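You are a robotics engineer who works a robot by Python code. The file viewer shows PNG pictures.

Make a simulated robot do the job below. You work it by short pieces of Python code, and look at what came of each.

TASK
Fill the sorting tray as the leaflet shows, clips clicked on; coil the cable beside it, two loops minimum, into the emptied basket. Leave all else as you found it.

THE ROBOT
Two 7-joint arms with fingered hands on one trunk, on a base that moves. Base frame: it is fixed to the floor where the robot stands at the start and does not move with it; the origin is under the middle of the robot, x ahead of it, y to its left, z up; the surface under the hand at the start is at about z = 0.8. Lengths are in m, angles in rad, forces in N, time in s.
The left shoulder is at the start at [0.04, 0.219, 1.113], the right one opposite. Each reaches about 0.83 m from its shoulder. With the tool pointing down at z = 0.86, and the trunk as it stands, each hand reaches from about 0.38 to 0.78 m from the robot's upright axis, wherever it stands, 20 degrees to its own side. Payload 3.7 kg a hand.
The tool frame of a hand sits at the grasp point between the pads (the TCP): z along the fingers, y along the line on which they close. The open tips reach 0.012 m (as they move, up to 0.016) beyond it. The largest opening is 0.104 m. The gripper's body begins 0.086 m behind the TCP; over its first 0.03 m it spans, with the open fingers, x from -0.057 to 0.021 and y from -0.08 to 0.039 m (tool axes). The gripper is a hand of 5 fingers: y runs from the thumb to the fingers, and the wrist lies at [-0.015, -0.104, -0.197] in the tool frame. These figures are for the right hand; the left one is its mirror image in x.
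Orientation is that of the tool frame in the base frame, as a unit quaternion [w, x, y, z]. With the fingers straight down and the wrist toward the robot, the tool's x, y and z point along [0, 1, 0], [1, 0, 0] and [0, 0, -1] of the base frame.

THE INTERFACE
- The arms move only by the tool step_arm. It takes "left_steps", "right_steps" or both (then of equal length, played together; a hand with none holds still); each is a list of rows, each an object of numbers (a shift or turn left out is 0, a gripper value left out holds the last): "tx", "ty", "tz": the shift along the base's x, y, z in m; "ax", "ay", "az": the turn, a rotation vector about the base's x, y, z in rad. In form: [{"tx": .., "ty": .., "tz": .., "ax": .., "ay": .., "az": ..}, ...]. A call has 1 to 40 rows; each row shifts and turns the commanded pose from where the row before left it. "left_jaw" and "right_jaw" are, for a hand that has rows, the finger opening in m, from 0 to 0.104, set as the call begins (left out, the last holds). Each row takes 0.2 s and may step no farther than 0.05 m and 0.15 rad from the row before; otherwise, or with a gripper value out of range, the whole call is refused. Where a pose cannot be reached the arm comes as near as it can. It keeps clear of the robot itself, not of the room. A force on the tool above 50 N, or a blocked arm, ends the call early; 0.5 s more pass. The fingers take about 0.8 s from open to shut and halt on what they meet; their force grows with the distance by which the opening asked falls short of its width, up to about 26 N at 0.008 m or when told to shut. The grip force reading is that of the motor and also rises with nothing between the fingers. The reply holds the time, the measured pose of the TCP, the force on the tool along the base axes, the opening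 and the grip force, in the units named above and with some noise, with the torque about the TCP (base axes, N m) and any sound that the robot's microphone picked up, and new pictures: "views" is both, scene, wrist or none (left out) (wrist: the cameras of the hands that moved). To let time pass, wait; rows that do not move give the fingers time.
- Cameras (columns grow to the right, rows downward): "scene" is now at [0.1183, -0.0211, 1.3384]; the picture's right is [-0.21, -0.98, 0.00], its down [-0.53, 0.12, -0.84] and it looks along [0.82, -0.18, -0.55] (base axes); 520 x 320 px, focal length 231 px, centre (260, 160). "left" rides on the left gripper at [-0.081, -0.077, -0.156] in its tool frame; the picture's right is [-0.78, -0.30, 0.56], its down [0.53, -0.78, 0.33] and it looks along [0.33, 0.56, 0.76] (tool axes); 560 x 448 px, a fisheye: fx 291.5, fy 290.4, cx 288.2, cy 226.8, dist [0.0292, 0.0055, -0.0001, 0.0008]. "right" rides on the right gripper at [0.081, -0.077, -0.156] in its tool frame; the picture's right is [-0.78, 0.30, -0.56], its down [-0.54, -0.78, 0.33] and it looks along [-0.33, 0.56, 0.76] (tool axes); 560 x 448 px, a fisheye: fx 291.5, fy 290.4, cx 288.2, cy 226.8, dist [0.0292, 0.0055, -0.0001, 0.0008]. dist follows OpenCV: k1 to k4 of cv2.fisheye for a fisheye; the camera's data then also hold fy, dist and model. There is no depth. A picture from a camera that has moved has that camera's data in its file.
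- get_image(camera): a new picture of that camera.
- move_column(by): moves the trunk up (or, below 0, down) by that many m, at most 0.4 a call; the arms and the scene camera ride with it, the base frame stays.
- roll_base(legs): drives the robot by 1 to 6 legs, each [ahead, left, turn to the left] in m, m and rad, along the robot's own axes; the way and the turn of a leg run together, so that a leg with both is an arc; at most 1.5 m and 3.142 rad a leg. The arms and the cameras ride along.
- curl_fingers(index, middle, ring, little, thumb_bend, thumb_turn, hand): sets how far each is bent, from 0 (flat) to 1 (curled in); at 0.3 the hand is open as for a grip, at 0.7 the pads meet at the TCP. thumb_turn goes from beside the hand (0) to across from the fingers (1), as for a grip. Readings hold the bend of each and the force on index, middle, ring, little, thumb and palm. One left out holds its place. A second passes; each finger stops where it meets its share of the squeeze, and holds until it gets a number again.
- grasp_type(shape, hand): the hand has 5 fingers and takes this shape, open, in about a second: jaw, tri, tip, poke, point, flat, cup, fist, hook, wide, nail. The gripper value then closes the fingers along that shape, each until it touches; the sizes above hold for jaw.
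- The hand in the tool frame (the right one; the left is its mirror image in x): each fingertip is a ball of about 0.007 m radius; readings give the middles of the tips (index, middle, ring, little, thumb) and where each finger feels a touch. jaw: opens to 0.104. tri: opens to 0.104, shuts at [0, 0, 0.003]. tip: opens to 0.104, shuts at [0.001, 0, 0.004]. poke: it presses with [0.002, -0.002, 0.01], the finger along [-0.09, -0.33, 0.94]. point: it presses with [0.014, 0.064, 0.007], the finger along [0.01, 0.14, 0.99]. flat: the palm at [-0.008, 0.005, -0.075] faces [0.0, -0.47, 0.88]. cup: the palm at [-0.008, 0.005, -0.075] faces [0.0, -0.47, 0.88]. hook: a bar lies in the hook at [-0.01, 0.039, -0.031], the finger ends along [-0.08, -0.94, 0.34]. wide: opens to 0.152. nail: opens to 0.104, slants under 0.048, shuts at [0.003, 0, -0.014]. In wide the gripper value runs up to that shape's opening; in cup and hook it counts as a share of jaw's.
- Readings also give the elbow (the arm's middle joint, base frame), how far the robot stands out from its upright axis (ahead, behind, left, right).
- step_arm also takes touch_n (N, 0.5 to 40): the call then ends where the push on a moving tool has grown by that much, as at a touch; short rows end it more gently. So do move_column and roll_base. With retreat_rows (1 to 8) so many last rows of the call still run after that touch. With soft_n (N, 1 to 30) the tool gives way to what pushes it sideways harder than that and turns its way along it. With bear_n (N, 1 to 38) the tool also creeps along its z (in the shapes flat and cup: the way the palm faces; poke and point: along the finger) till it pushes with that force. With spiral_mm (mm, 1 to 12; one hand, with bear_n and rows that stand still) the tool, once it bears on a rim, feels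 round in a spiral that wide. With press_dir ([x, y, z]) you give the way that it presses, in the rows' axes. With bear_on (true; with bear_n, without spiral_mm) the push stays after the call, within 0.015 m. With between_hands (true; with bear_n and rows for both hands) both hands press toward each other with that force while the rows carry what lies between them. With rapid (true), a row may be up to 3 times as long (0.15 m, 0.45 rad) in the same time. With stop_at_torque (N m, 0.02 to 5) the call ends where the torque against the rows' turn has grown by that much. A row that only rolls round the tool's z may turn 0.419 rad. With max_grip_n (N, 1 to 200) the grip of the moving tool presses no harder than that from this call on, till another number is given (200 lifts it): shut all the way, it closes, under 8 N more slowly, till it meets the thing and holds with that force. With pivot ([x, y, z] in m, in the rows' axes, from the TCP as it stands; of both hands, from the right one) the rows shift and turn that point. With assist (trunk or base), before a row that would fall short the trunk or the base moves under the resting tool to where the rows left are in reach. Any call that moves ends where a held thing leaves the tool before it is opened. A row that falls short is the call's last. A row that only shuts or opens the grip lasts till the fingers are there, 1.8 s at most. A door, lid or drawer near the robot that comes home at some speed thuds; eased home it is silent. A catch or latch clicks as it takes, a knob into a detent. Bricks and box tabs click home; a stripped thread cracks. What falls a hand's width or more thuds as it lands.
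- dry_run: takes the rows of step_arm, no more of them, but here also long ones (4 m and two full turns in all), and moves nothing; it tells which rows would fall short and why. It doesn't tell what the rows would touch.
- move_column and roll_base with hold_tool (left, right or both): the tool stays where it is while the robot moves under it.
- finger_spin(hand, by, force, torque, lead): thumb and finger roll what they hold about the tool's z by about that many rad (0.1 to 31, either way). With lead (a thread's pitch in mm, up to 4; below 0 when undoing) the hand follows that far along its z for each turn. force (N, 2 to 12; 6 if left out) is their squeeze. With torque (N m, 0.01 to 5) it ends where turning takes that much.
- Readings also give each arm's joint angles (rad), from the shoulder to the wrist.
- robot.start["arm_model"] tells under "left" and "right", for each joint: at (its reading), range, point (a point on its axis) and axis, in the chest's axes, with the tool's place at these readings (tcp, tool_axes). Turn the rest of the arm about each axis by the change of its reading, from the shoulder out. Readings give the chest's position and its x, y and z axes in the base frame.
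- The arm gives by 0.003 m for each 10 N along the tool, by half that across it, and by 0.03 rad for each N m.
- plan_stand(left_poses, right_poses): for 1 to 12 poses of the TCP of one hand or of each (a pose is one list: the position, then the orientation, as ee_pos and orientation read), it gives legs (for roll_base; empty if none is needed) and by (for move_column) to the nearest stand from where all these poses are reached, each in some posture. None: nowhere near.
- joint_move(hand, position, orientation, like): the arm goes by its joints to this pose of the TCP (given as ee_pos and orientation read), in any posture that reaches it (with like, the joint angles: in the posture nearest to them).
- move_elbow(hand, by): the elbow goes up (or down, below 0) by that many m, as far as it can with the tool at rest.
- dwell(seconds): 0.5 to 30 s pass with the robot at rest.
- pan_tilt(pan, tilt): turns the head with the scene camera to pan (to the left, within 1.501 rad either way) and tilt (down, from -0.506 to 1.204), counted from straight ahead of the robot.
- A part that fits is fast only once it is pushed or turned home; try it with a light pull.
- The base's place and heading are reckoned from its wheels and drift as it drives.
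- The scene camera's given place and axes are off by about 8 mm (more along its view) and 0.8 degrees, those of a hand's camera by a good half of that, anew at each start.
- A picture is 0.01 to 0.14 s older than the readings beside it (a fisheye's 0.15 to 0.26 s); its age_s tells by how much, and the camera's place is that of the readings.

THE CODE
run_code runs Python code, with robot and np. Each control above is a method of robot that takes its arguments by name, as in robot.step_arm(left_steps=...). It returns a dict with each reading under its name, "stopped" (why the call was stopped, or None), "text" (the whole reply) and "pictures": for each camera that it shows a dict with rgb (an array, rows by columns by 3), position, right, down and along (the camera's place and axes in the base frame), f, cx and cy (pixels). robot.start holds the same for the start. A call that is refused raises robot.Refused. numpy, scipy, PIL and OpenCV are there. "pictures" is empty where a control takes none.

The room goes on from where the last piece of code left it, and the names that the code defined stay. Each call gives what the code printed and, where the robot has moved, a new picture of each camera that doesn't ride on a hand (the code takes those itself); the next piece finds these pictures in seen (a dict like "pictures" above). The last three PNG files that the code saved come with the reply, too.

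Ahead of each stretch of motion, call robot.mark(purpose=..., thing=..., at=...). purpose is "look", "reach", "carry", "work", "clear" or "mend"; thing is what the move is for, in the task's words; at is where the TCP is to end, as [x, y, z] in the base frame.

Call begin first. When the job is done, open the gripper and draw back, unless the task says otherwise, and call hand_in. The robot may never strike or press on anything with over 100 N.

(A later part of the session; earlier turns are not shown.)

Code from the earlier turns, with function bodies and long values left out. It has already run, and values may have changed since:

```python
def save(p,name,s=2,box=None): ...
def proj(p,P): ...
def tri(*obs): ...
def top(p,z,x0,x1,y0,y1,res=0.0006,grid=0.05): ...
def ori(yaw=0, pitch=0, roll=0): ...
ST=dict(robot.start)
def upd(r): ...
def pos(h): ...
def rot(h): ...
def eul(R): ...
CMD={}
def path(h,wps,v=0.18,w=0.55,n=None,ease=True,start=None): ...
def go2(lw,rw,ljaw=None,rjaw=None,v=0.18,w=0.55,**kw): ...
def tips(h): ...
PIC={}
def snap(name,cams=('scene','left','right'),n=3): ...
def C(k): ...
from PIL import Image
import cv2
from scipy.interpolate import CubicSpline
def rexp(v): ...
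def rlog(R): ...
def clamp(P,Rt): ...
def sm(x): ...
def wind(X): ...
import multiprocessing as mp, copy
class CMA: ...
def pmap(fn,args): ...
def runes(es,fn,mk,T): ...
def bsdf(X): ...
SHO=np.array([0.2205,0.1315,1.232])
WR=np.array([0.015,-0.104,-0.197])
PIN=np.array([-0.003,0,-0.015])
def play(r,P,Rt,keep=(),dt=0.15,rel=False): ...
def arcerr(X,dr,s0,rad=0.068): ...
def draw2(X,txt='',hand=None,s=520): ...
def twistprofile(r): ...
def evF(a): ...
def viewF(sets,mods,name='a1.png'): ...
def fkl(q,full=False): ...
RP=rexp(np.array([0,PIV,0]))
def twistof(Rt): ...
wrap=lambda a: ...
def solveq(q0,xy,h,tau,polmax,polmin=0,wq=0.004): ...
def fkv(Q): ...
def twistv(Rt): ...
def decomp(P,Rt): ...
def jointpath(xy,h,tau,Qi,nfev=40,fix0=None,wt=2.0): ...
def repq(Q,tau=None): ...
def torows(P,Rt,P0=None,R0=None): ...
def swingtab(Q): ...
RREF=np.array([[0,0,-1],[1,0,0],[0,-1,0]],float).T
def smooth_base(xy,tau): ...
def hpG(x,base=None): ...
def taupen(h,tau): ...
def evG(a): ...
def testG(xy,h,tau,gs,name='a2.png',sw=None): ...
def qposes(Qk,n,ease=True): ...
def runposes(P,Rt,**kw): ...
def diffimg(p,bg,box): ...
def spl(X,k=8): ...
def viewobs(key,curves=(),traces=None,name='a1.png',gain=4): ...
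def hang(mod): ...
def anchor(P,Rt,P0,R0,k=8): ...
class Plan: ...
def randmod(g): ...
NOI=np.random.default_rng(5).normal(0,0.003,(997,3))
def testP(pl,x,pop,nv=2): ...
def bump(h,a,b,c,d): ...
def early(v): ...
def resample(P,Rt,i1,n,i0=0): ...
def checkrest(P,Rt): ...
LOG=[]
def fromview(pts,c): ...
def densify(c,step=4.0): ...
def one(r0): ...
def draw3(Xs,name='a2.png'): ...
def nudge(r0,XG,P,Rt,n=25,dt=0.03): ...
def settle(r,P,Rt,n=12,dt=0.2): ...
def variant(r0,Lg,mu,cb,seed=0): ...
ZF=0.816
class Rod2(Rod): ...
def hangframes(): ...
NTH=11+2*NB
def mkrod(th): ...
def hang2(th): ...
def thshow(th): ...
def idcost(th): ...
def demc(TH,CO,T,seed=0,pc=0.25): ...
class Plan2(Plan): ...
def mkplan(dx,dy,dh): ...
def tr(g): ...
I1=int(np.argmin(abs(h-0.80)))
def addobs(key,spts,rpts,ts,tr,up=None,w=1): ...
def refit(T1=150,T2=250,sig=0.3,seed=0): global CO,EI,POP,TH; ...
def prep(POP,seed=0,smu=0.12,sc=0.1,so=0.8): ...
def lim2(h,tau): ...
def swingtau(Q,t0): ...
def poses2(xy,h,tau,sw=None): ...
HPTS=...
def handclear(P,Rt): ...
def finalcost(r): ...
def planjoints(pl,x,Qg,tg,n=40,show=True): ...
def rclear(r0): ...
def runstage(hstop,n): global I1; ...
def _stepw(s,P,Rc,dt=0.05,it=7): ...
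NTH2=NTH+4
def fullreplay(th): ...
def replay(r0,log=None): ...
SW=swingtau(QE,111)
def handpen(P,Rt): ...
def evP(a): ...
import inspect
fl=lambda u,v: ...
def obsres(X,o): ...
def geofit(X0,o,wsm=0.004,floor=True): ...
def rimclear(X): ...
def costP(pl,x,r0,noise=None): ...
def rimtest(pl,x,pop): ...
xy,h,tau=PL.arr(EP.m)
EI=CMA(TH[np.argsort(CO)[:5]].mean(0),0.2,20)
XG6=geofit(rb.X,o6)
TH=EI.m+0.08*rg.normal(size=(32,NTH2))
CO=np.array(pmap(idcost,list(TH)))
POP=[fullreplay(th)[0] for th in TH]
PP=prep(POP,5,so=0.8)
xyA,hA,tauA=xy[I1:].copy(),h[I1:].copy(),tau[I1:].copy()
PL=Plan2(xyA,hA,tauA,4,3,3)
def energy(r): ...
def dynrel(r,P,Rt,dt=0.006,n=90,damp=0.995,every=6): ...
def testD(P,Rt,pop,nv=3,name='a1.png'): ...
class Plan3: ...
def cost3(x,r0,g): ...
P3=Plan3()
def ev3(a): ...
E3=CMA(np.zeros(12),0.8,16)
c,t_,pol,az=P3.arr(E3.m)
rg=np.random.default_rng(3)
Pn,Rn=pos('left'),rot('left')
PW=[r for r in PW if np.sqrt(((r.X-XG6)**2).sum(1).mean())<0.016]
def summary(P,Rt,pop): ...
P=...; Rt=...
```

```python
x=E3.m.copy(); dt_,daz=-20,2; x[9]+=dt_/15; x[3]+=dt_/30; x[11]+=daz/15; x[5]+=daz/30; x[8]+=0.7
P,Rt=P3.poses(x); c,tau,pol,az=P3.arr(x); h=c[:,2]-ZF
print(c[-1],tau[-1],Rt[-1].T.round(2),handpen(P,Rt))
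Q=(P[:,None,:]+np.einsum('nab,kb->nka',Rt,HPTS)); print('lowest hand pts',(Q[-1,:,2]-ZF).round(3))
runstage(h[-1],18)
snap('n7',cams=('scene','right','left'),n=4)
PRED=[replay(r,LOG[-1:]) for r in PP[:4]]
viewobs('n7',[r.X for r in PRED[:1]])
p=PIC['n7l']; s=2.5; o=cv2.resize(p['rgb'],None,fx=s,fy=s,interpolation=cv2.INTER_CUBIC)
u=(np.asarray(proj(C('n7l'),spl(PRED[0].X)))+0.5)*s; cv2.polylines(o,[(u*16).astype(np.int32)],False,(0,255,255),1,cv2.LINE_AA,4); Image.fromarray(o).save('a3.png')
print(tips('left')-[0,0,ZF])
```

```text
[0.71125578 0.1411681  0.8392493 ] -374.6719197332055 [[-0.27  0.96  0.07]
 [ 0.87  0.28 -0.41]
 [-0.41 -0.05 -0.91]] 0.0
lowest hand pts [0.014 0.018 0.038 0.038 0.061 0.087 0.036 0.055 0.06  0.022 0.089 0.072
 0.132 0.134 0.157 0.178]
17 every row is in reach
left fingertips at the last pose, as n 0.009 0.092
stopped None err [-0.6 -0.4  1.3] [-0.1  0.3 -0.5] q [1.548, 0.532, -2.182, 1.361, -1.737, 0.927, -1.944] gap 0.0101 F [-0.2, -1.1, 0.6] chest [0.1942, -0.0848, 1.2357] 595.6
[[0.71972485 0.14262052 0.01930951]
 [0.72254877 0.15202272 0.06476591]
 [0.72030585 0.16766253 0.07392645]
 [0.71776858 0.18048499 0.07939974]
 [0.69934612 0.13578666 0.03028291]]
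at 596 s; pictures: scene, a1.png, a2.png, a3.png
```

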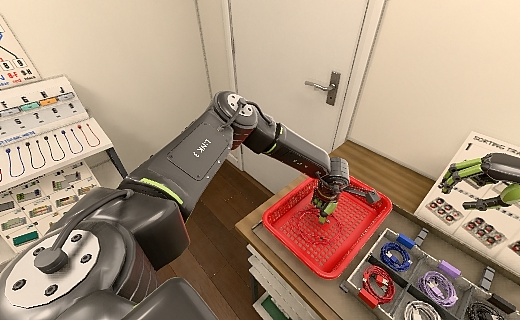

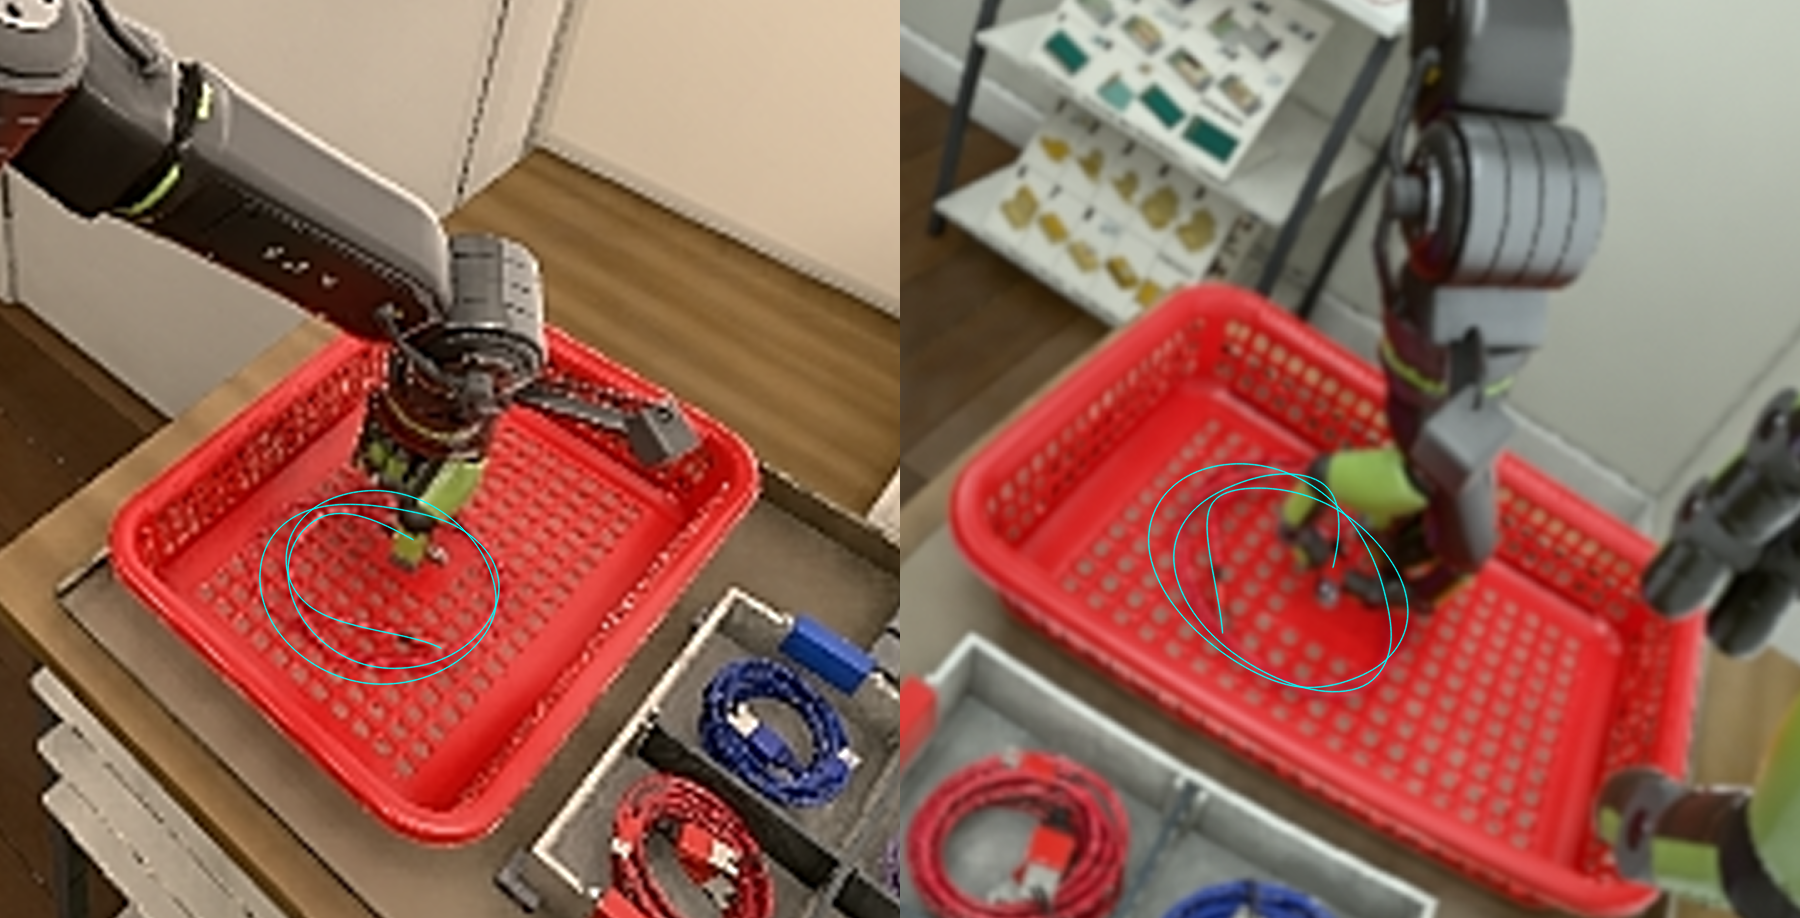

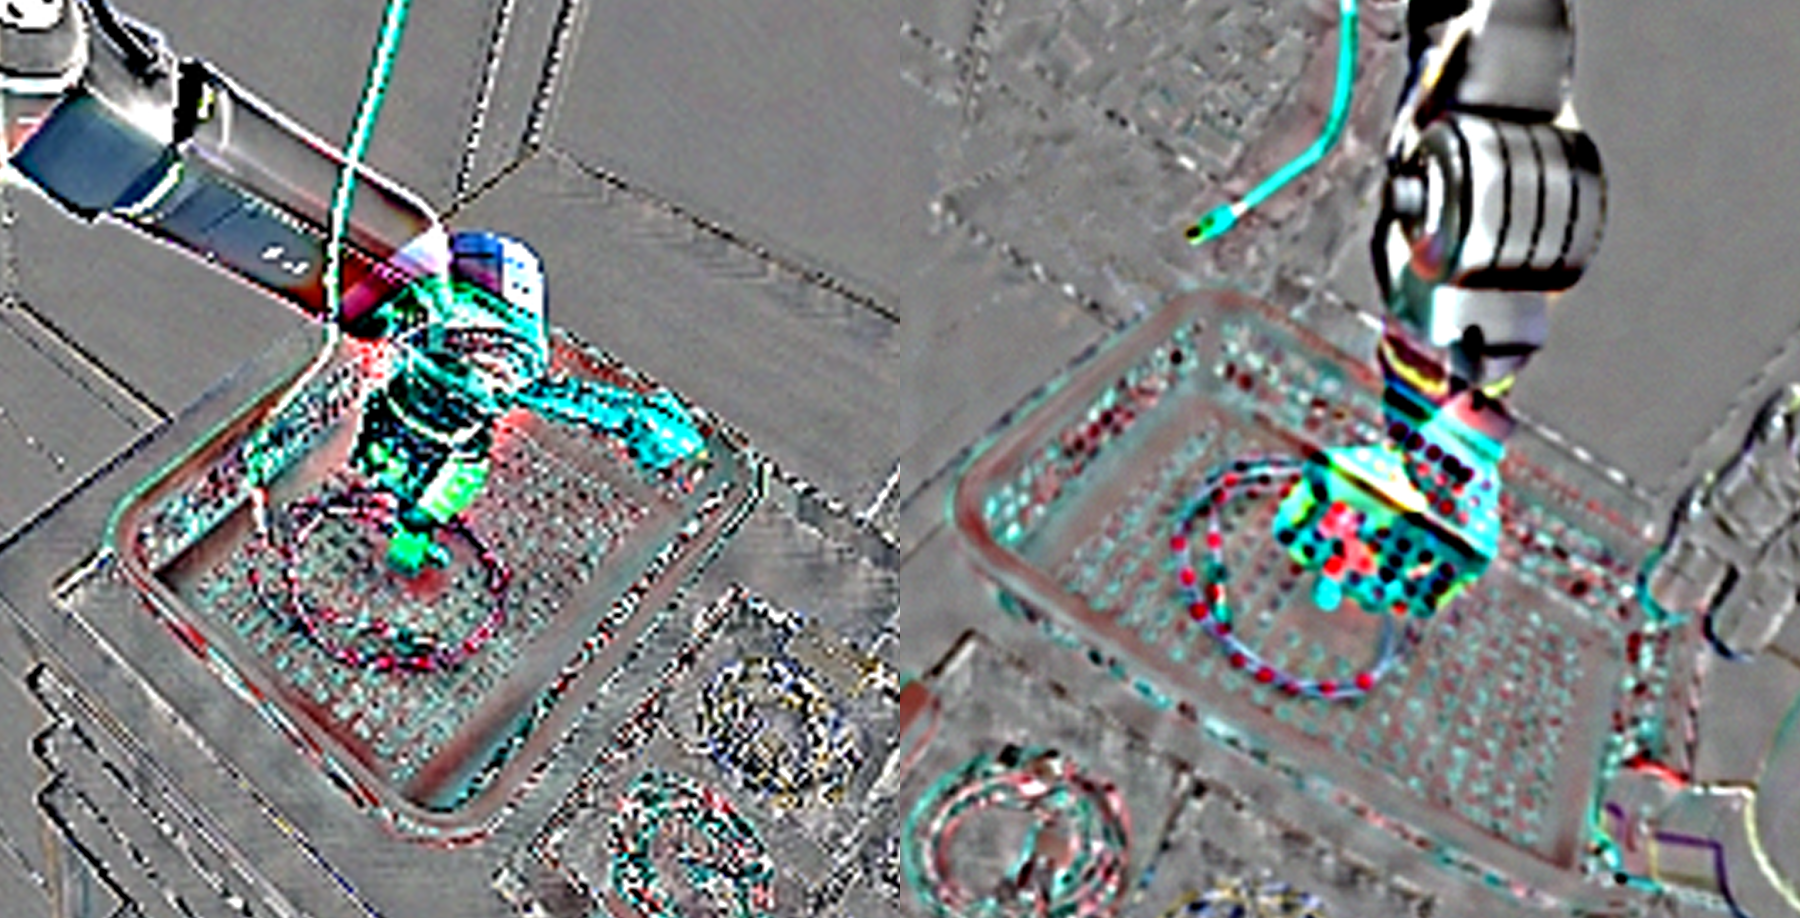

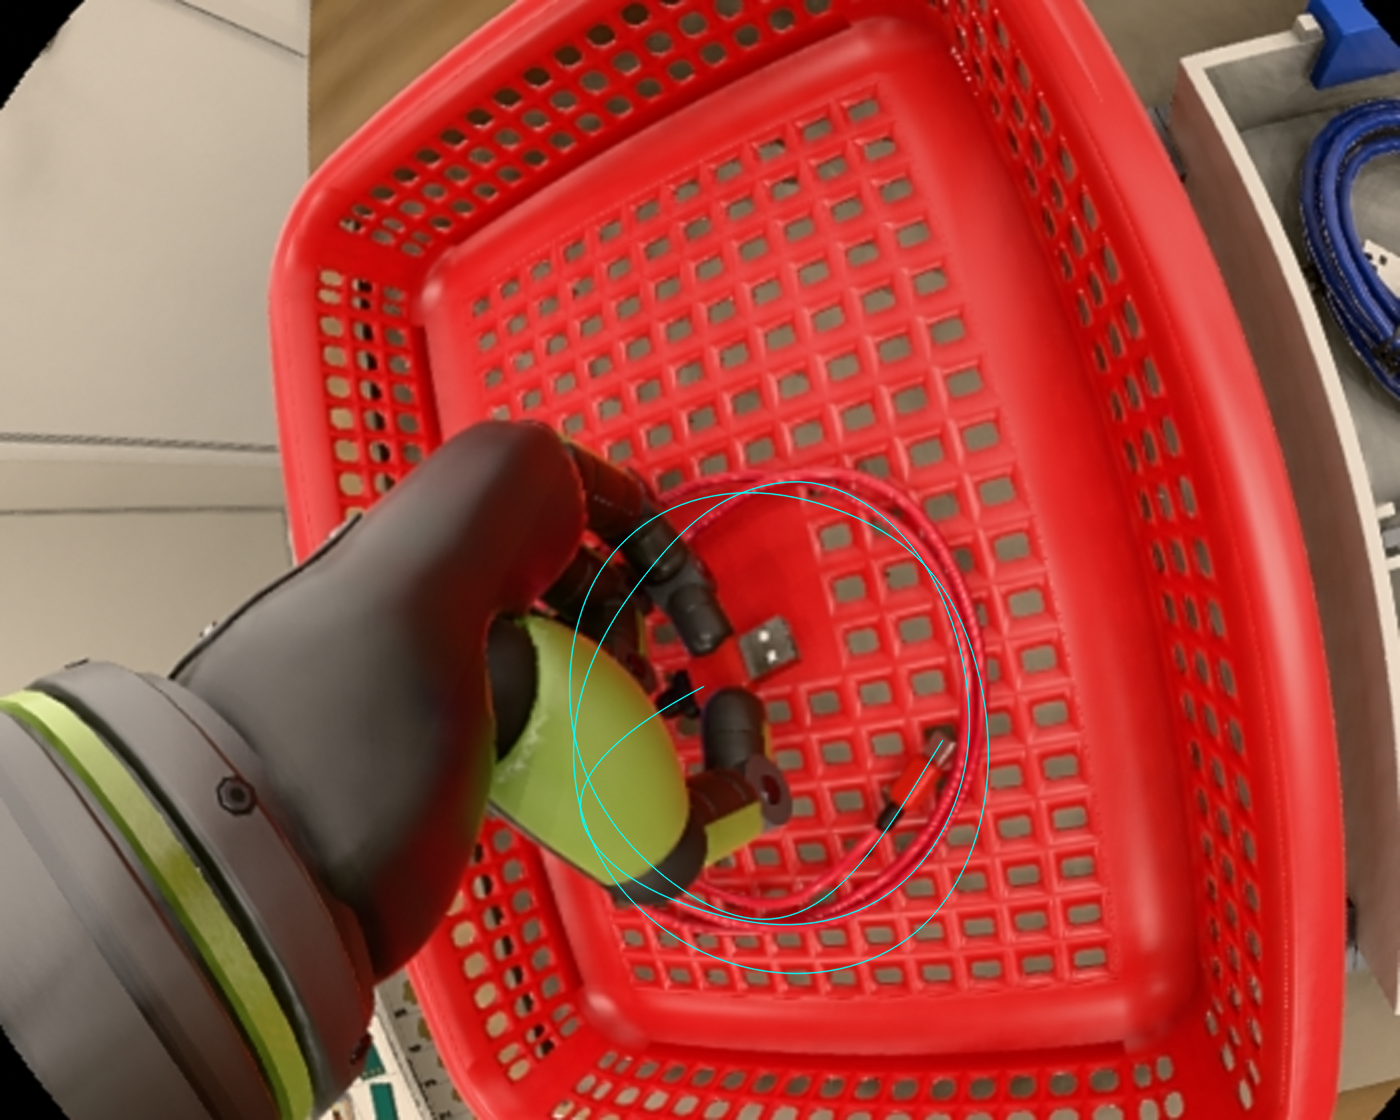

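```python
d=np.array([0.3,0.0,0.95]); st=[0.004,0.005,0.006,0.009,0.013,0.017,0.018,0.015,0.009,0.004]
rows=[dict(tx=float(d[0]*s),ty=0.0,tz=float(d[2]*s)) for s in st]
t=robot.dry_run(left_steps=rows)['text']; print(t[:80])
if t.startswith('every'):
    robot.mark(purpose='clear',thing='cable',at=[float(v) for v in pos('left')+d*sum(st)])
    r_=robot.step_arm(left_steps=rows,left_jaw=0.055); upd(r_); CMD.pop('left',None); print(r_['text'][:900])
    snap('n8',cams=('scene','right','left'),n=4)
    viewobs('n8',[])
    save(PIC['n8l'],'a3.png',2.5)
```

```text
every row is in reach
left fingertips at the last pose, as now bent (base frame)
clock: 598.5
left_ee_pos: [0.734, 0.1429, 0.9229]
left_orientation: [-0.157, 0.586, 0.781, -0.146]
left_force: [-0.4, 0.4, -0.8]
left_moment: [0.02, 0.03, 0.02]
left_finger_gap: 0.0553
left_grasp_force: 0.0
left_shape: nail
left_bend: [0.54, 0.93, 0.95, 0.97, 0.38, 1.0]
left_finger forces: [0.0, 0.0, 0.0, 0.0, 0.0, 0.0]
left_fingertips: [[0.0001, 0.0351, -0.0088], [0.0088, -0.0044, -0.0486], [0.0248, -0.0071, -0.0557], [0.0368, -0.0079, -0.0624], [0.0002, -0.036, -0.0099]]
left_joint angles: [1.696, 0.548, -2.093, 1.342, -1.599, 1.098, -2.084]
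left_elbow: [0.4966, 0.2937, 1.2637]
right_ee_pos: [0.7738, -0.0889, 1.0843]
right_orientation: [-0.031, 0.006, 0.981, 0.191]
right_force: [0.3, -0.3, -0.3]
right_moment: [0.0, 0.0, 0.01]
right_finger_gap: 0.0308
right_grasp_force: 0.0
right_shape: tri
right_bend: [0.58, 0.58, 0.95, 0.96, 0.58, 1.0]
right_finger forces: [0.0, 0.1, 0.1, 0.0, 0.0, 0.
at 598 s; pictures: scene, a1.png, a2.png, a3.png
```

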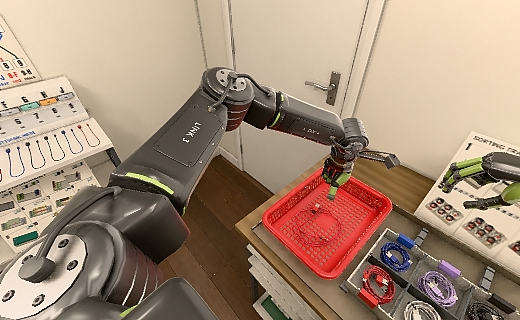

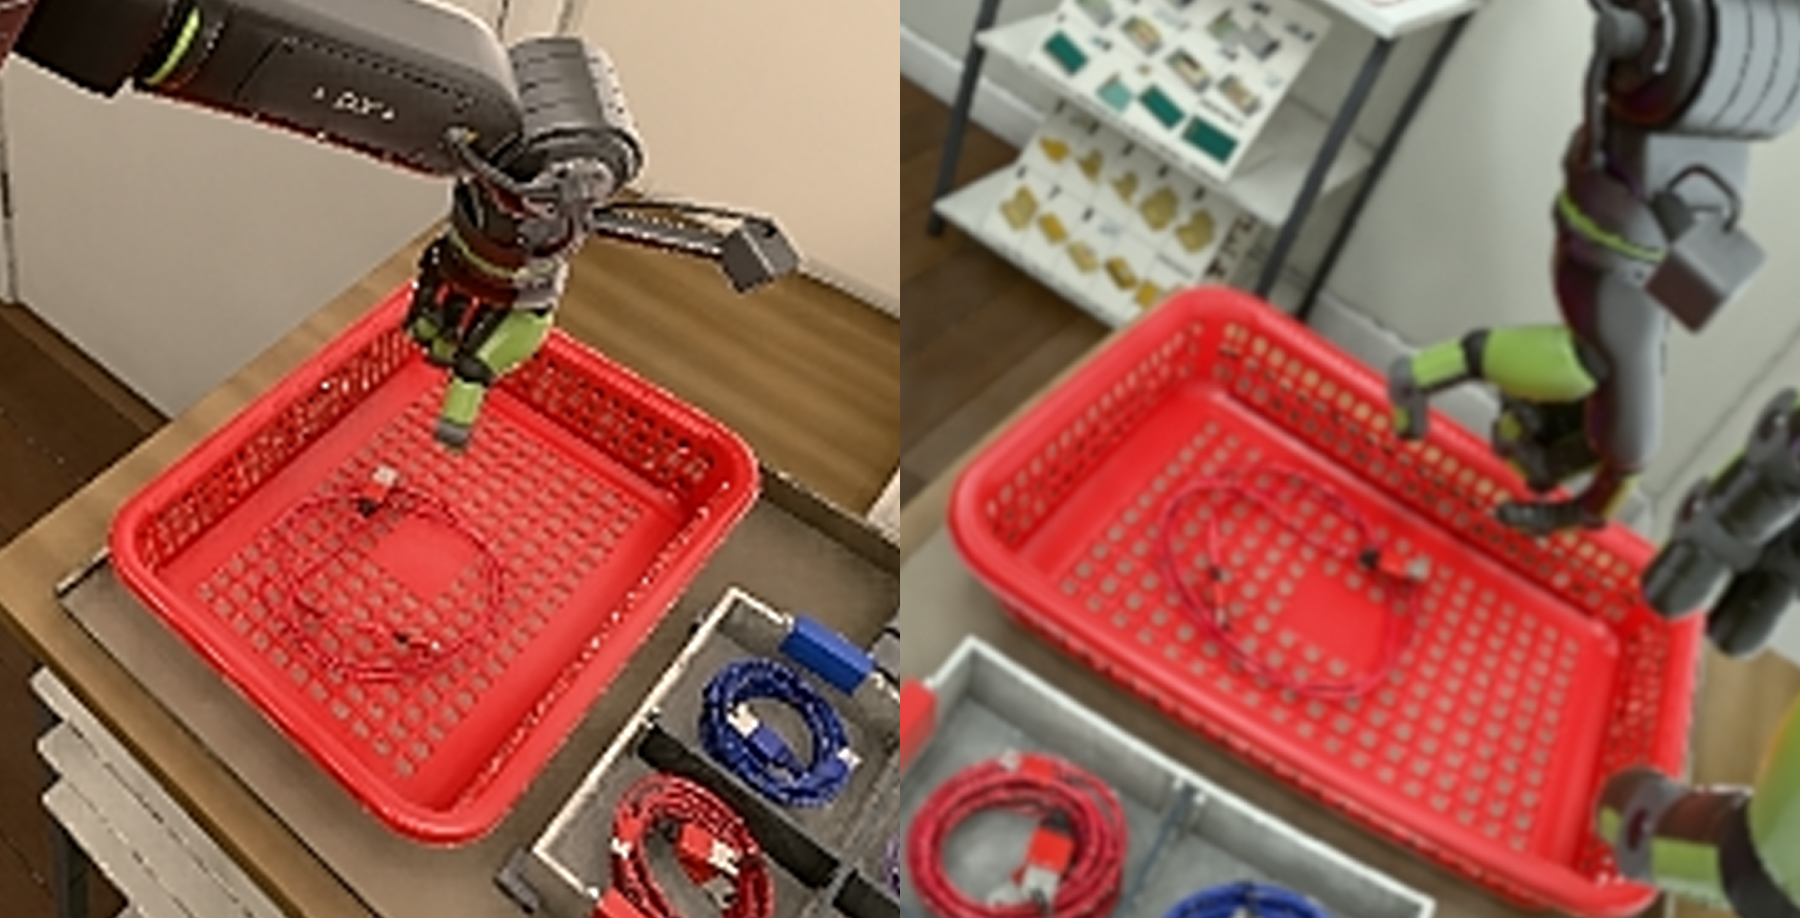

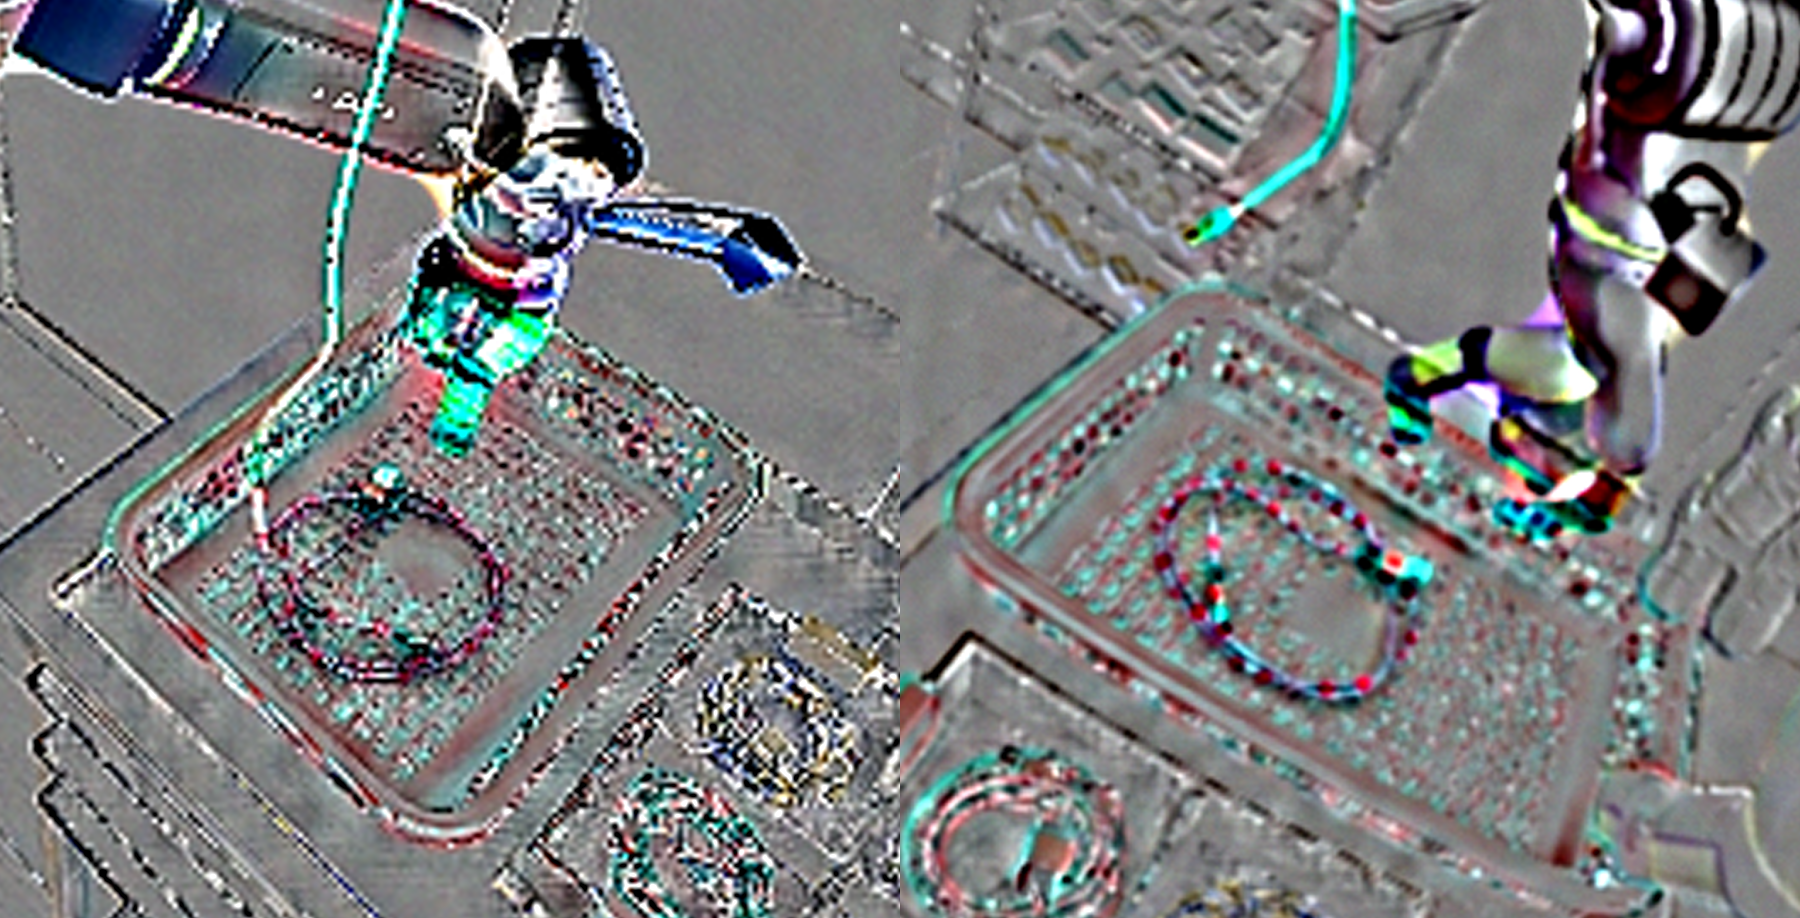

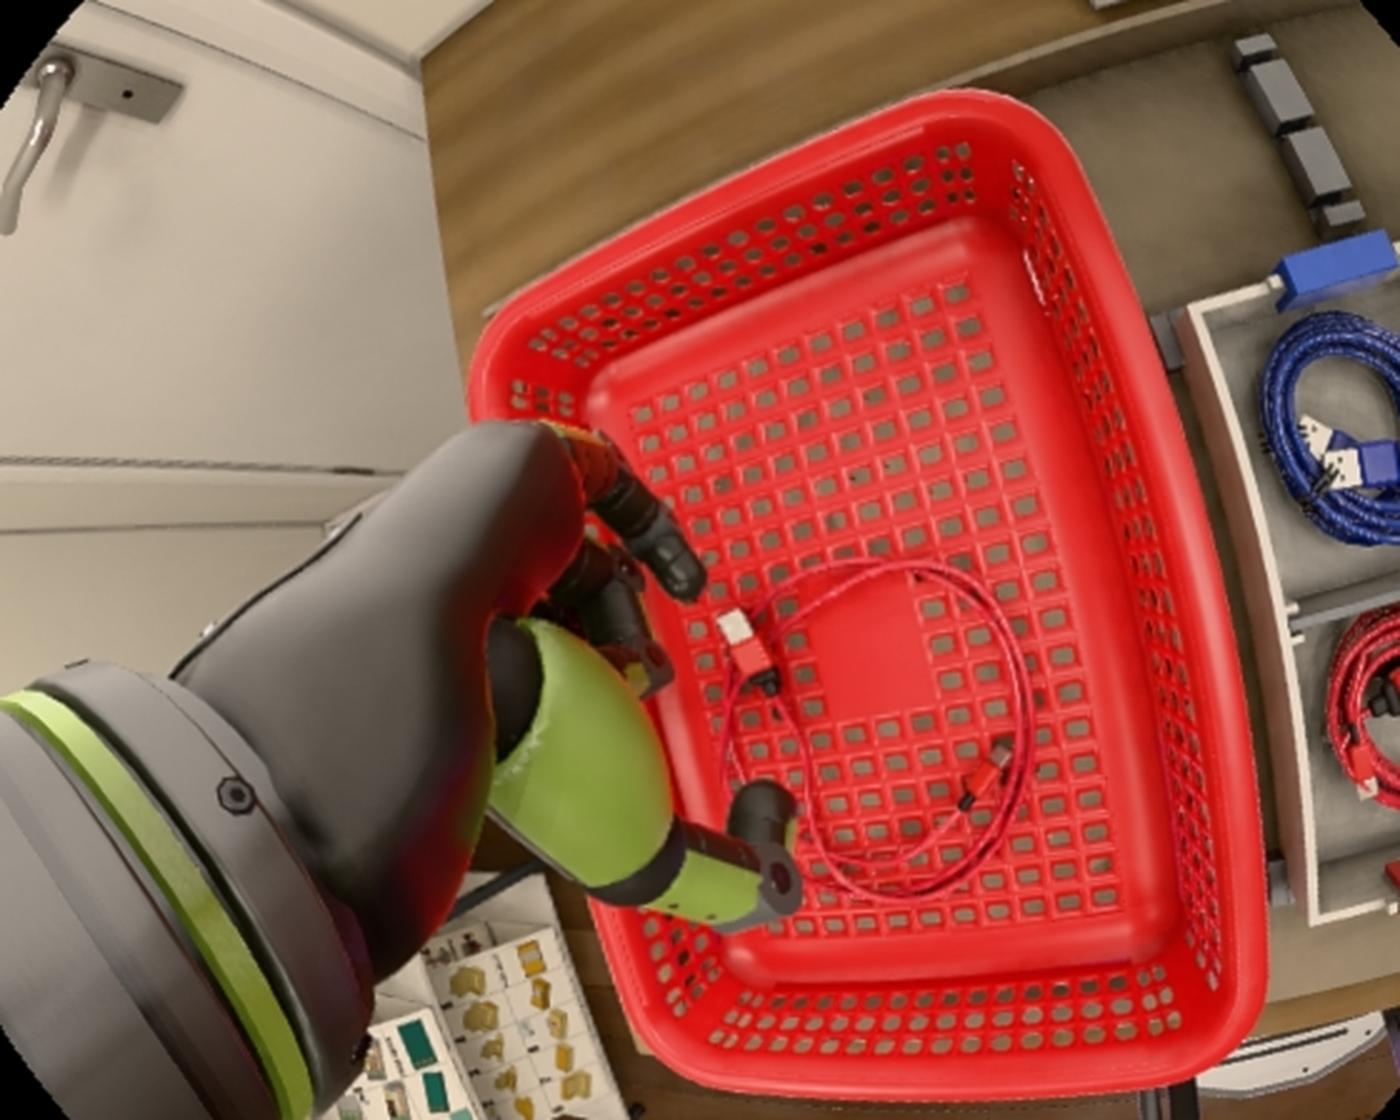

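```python
Lp=np.array([(730,612),(750,648),(768,683),(790,715),(805,750),(810,800),(818,845),(845,882),(890,900),(935,890),(975,860),(1005,815),(1022,760),(1024,700),(1012,650),(990,605),(950,575),(905,565),(860,578),(810,603),(775,630),(745,675),(728,720),(725,770),(745,825),(790,872),(850,897),(900,902),(950,885),(990,850),(1022,790),(1031,720),(1020,650),(992,602),(950,572),(880,562),(820,570),(780,595),(745,640),(732,700),(742,770),(790,830),(840,860),(890,860),(935,835),(965,800),(1003,752)],float)/2.5
cl=C('n8l'); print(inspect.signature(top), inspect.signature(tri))
from scipy.optimize import least_squares as lsq
def onfloor(p,uv,z):
    return np.r_[lsq(lambda a:np.asarray(proj(p,np.array([[a[0],a[1],z]])))[0]-uv,[0.7,0.14]).x,z]
XF=np.array([onfloor(cl,u,ZF+0.003) for u in Lp]); cen=XF.mean(0); rr=np.linalg.norm(XF[:,:2]-cen[:2],axis=1)
print('winding, turning',np.abs(wind(XF)).round(2),'centre',cen.round(3),'radius',rr.min().round(3),rr.max().round(3),'length',np.linalg.norm(np.diff(XF,axis=0),axis=1).sum().round(3),'to wall',(-bsdf(XF)[2].max()).round(3))
viewobs('n8',[XF])
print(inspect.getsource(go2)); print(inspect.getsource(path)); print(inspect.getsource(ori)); print(eul(rot('left')),eul(rot('right')),ST['right_joint angles'],ST['right_elbow'])
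```

```text
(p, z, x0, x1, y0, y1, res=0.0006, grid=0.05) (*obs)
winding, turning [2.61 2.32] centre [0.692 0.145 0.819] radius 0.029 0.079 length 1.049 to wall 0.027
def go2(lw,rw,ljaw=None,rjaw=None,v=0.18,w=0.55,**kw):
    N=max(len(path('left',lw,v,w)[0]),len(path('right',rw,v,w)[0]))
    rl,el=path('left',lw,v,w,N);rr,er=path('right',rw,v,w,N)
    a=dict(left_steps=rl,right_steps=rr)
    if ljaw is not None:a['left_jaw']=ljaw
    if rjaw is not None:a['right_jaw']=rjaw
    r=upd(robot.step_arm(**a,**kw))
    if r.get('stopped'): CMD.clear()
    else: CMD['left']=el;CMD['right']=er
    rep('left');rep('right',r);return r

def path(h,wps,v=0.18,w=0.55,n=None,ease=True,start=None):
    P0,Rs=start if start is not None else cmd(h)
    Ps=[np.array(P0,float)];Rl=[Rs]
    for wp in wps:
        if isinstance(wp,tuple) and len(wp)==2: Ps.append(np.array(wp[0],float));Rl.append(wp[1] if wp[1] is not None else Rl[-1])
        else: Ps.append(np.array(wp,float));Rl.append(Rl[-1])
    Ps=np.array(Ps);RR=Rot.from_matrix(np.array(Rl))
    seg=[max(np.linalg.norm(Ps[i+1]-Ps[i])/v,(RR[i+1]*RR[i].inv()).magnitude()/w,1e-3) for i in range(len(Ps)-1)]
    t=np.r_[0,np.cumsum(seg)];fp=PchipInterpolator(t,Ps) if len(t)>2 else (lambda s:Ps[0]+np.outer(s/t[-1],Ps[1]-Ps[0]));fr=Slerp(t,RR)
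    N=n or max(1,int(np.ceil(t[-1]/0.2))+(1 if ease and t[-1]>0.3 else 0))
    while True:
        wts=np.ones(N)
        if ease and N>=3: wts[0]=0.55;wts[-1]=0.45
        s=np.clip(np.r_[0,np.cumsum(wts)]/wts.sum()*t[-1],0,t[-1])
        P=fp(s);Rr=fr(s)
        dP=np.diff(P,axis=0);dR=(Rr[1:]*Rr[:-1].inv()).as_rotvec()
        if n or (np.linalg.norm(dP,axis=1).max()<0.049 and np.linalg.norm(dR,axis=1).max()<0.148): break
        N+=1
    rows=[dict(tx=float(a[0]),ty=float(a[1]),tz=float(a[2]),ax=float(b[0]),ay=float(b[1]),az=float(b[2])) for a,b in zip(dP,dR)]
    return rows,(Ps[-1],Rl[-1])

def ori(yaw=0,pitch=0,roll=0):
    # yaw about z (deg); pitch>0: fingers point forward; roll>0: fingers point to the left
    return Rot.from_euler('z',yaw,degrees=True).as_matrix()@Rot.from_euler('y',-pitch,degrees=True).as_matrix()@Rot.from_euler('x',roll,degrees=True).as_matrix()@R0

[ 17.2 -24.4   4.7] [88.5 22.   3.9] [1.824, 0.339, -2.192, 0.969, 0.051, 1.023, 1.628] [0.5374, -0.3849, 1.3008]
at 598 s; pictures: a1.png, a2.png
```

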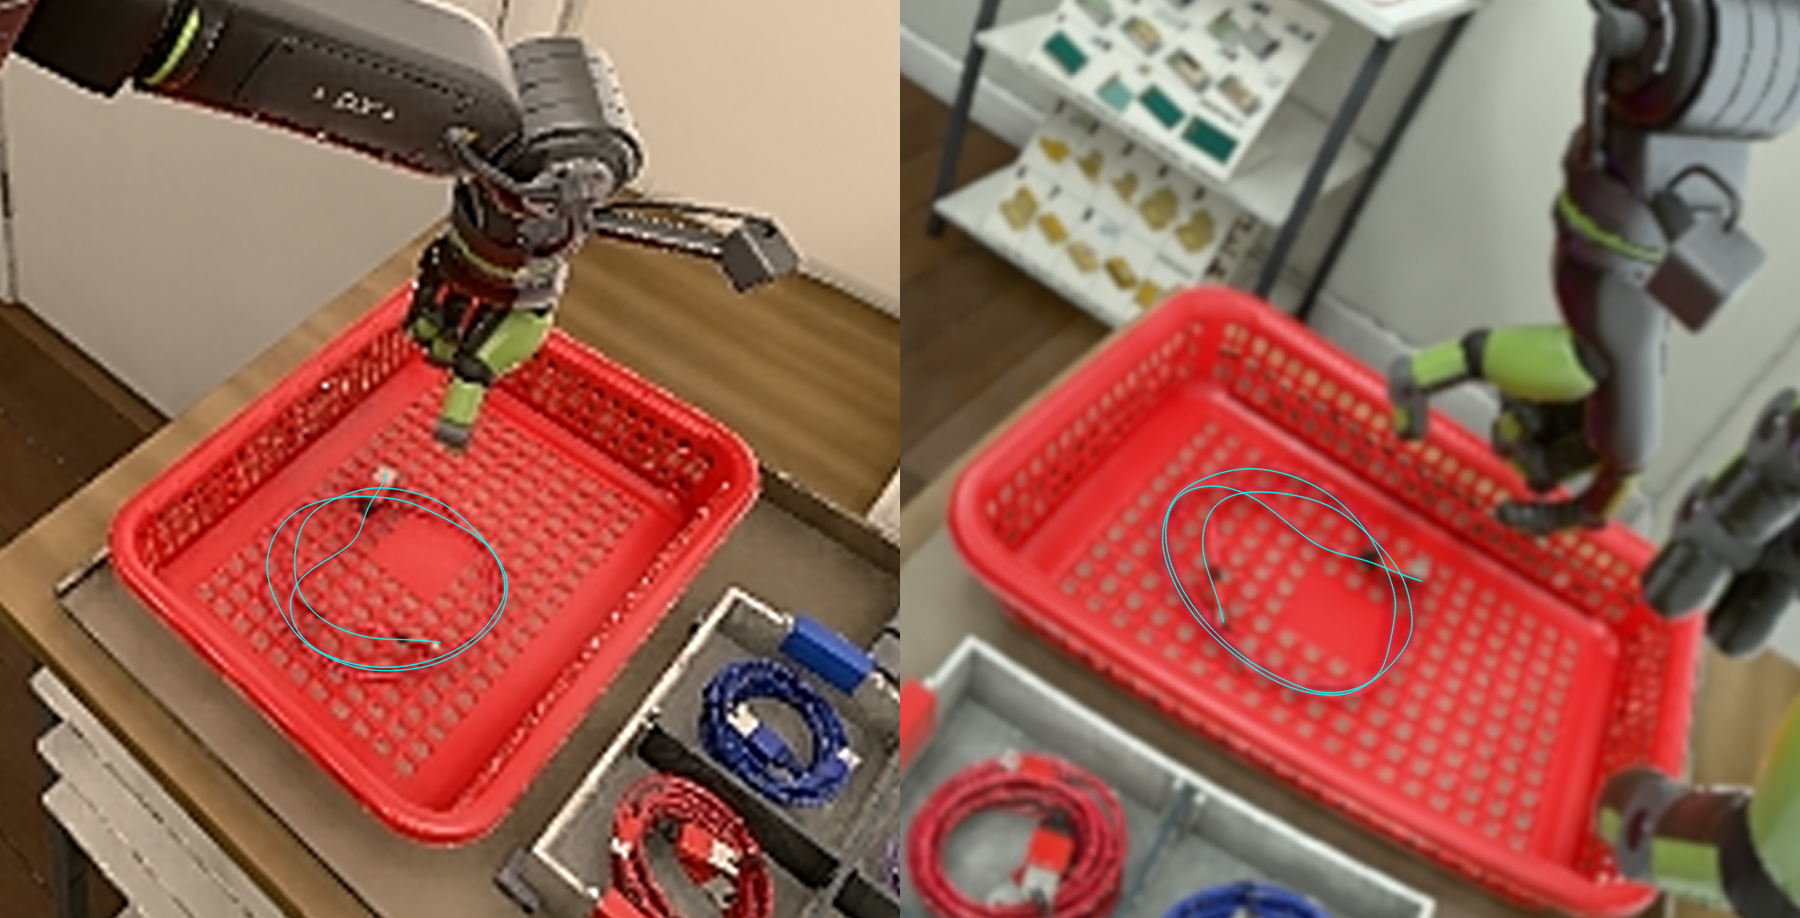

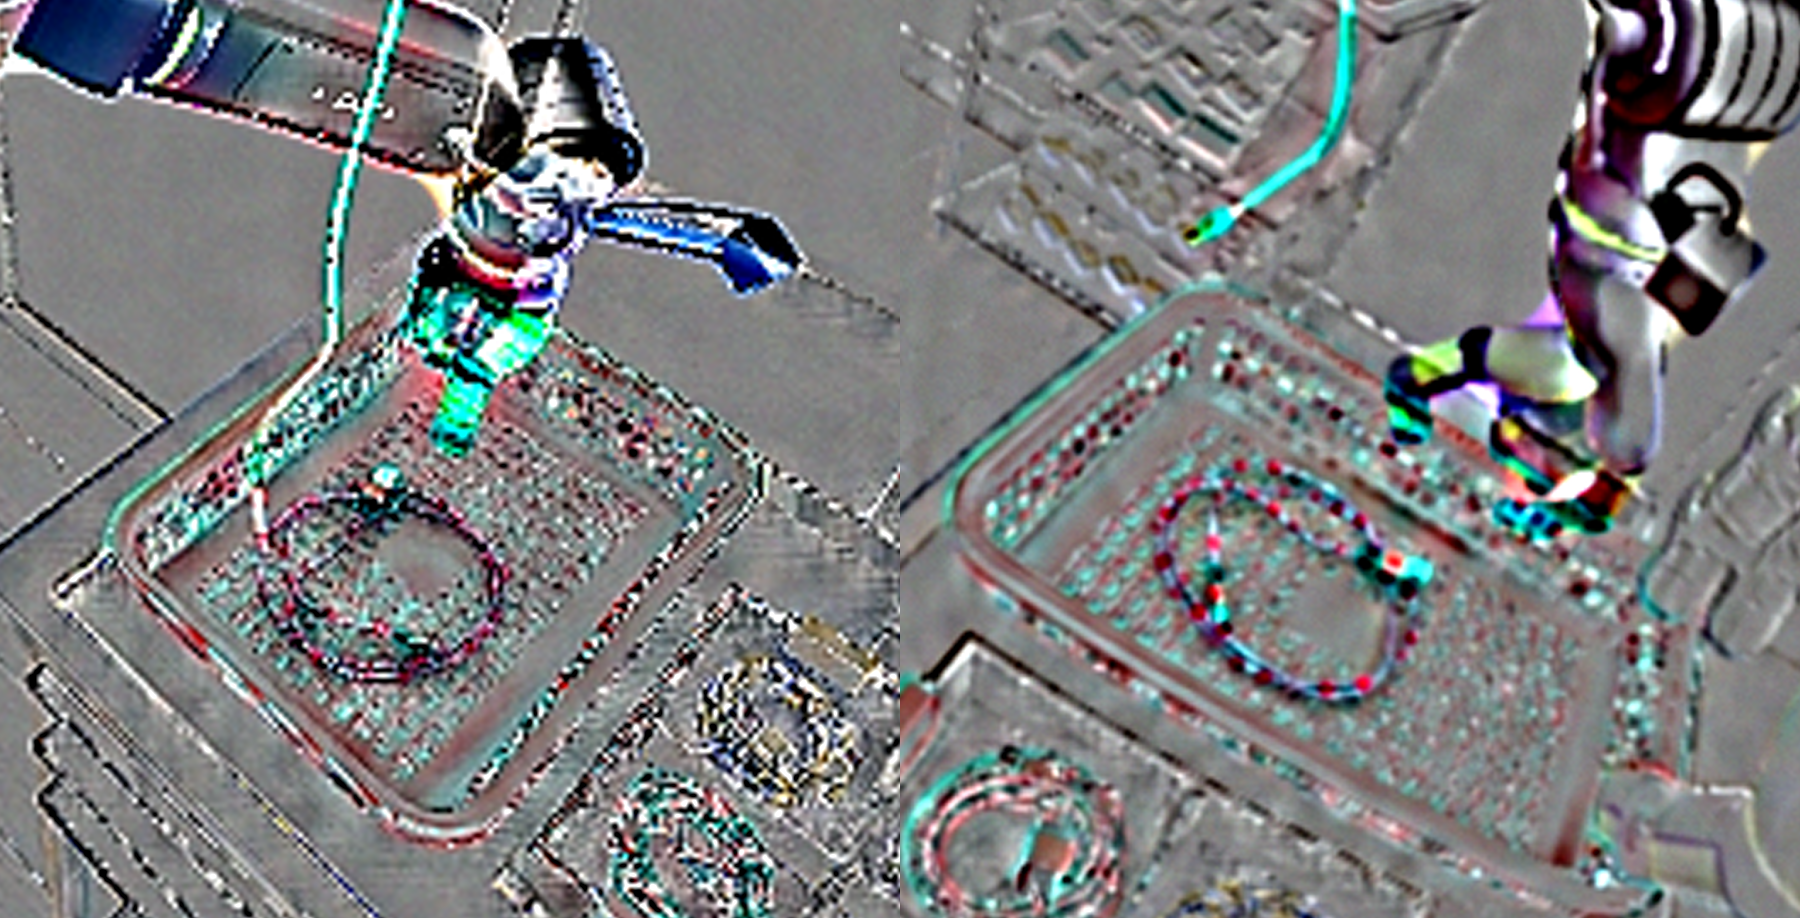

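```python
CMD.clear()
lw=[(np.array([0.70,0.16,1.0]),ori(14,-10,3)),(np.array([0.62,0.20,1.06]),ori(10,10,0))]
rw=[(np.array([0.64,-0.25,1.10]),ori(50,22,0))]
N=max(len(path('left',lw,0.15,0.5)[0]),len(path('right',rw,0.15,0.5)[0]))
t=robot.dry_run(left_steps=path('left',lw,0.15,0.5,N)[0],right_steps=path('right',rw,0.15,0.5,N)[0])['text']; print(N,t[:400])
if t.startswith('every'):
    robot.mark(purpose='clear',thing='cable and basket',at=[0.62,0.20,1.06])
    r_=go2(lw,rw,ljaw=0.09,rjaw=0.09,v=0.15,w=0.5)
    snap('f',cams=('scene','right','left'),n=4)
    save(PIC['fl'],'a1.png',2.5); save(PIC['fr'],'a2.png',2.5); save(PIC['fs'],'a3.png',3)
```

```text
9 every row is in reach
left fingertips at the last pose, as now bent (base frame): [[0.653, 0.205, 1.073], [0.607, 0.206, 1.105], [0.599, 0.221, 1.112], [0.595, 0.233, 1.118], [0.584, 0.193, 1.061]]
right fingertips at the last pose, as now bent (base frame): [[0.649, -0.228, 1.103], [0.661, -0.238, 1.103], [0.643, -0.287, 1.146], [0.65, -0.297, 1.153], [0.628, -0.265, 1.087]]
l [0.6215 0.1995 1.0543] [10.4 10.3 -0.2] F [0.8, 0.1, 0.2] M [-0.01, 0.0, 0.02] gap 0.0901 gf 0.0 ff [0.1, 0.0, 0.1, 0.0, 0.0, 0.0] 
r [ 0.6414 -0.2501  1.1044] [50.  22.   0.4] F [-0.2, 0.4, 0.0] M [-0.01, 0.02, 0.02] gap 0.0903 gf 0.0 ff [0.0, 0.0, 0.1, 0.0, 0.0, 0.0]  | left joints allow a turn about the tool's z of: [0.698, -5.236] | right joints allow a turn about the tool's z of: [0.0, 0.0]
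at 601 s; pictures: scene, a1.png, a2.png, a3.png
```

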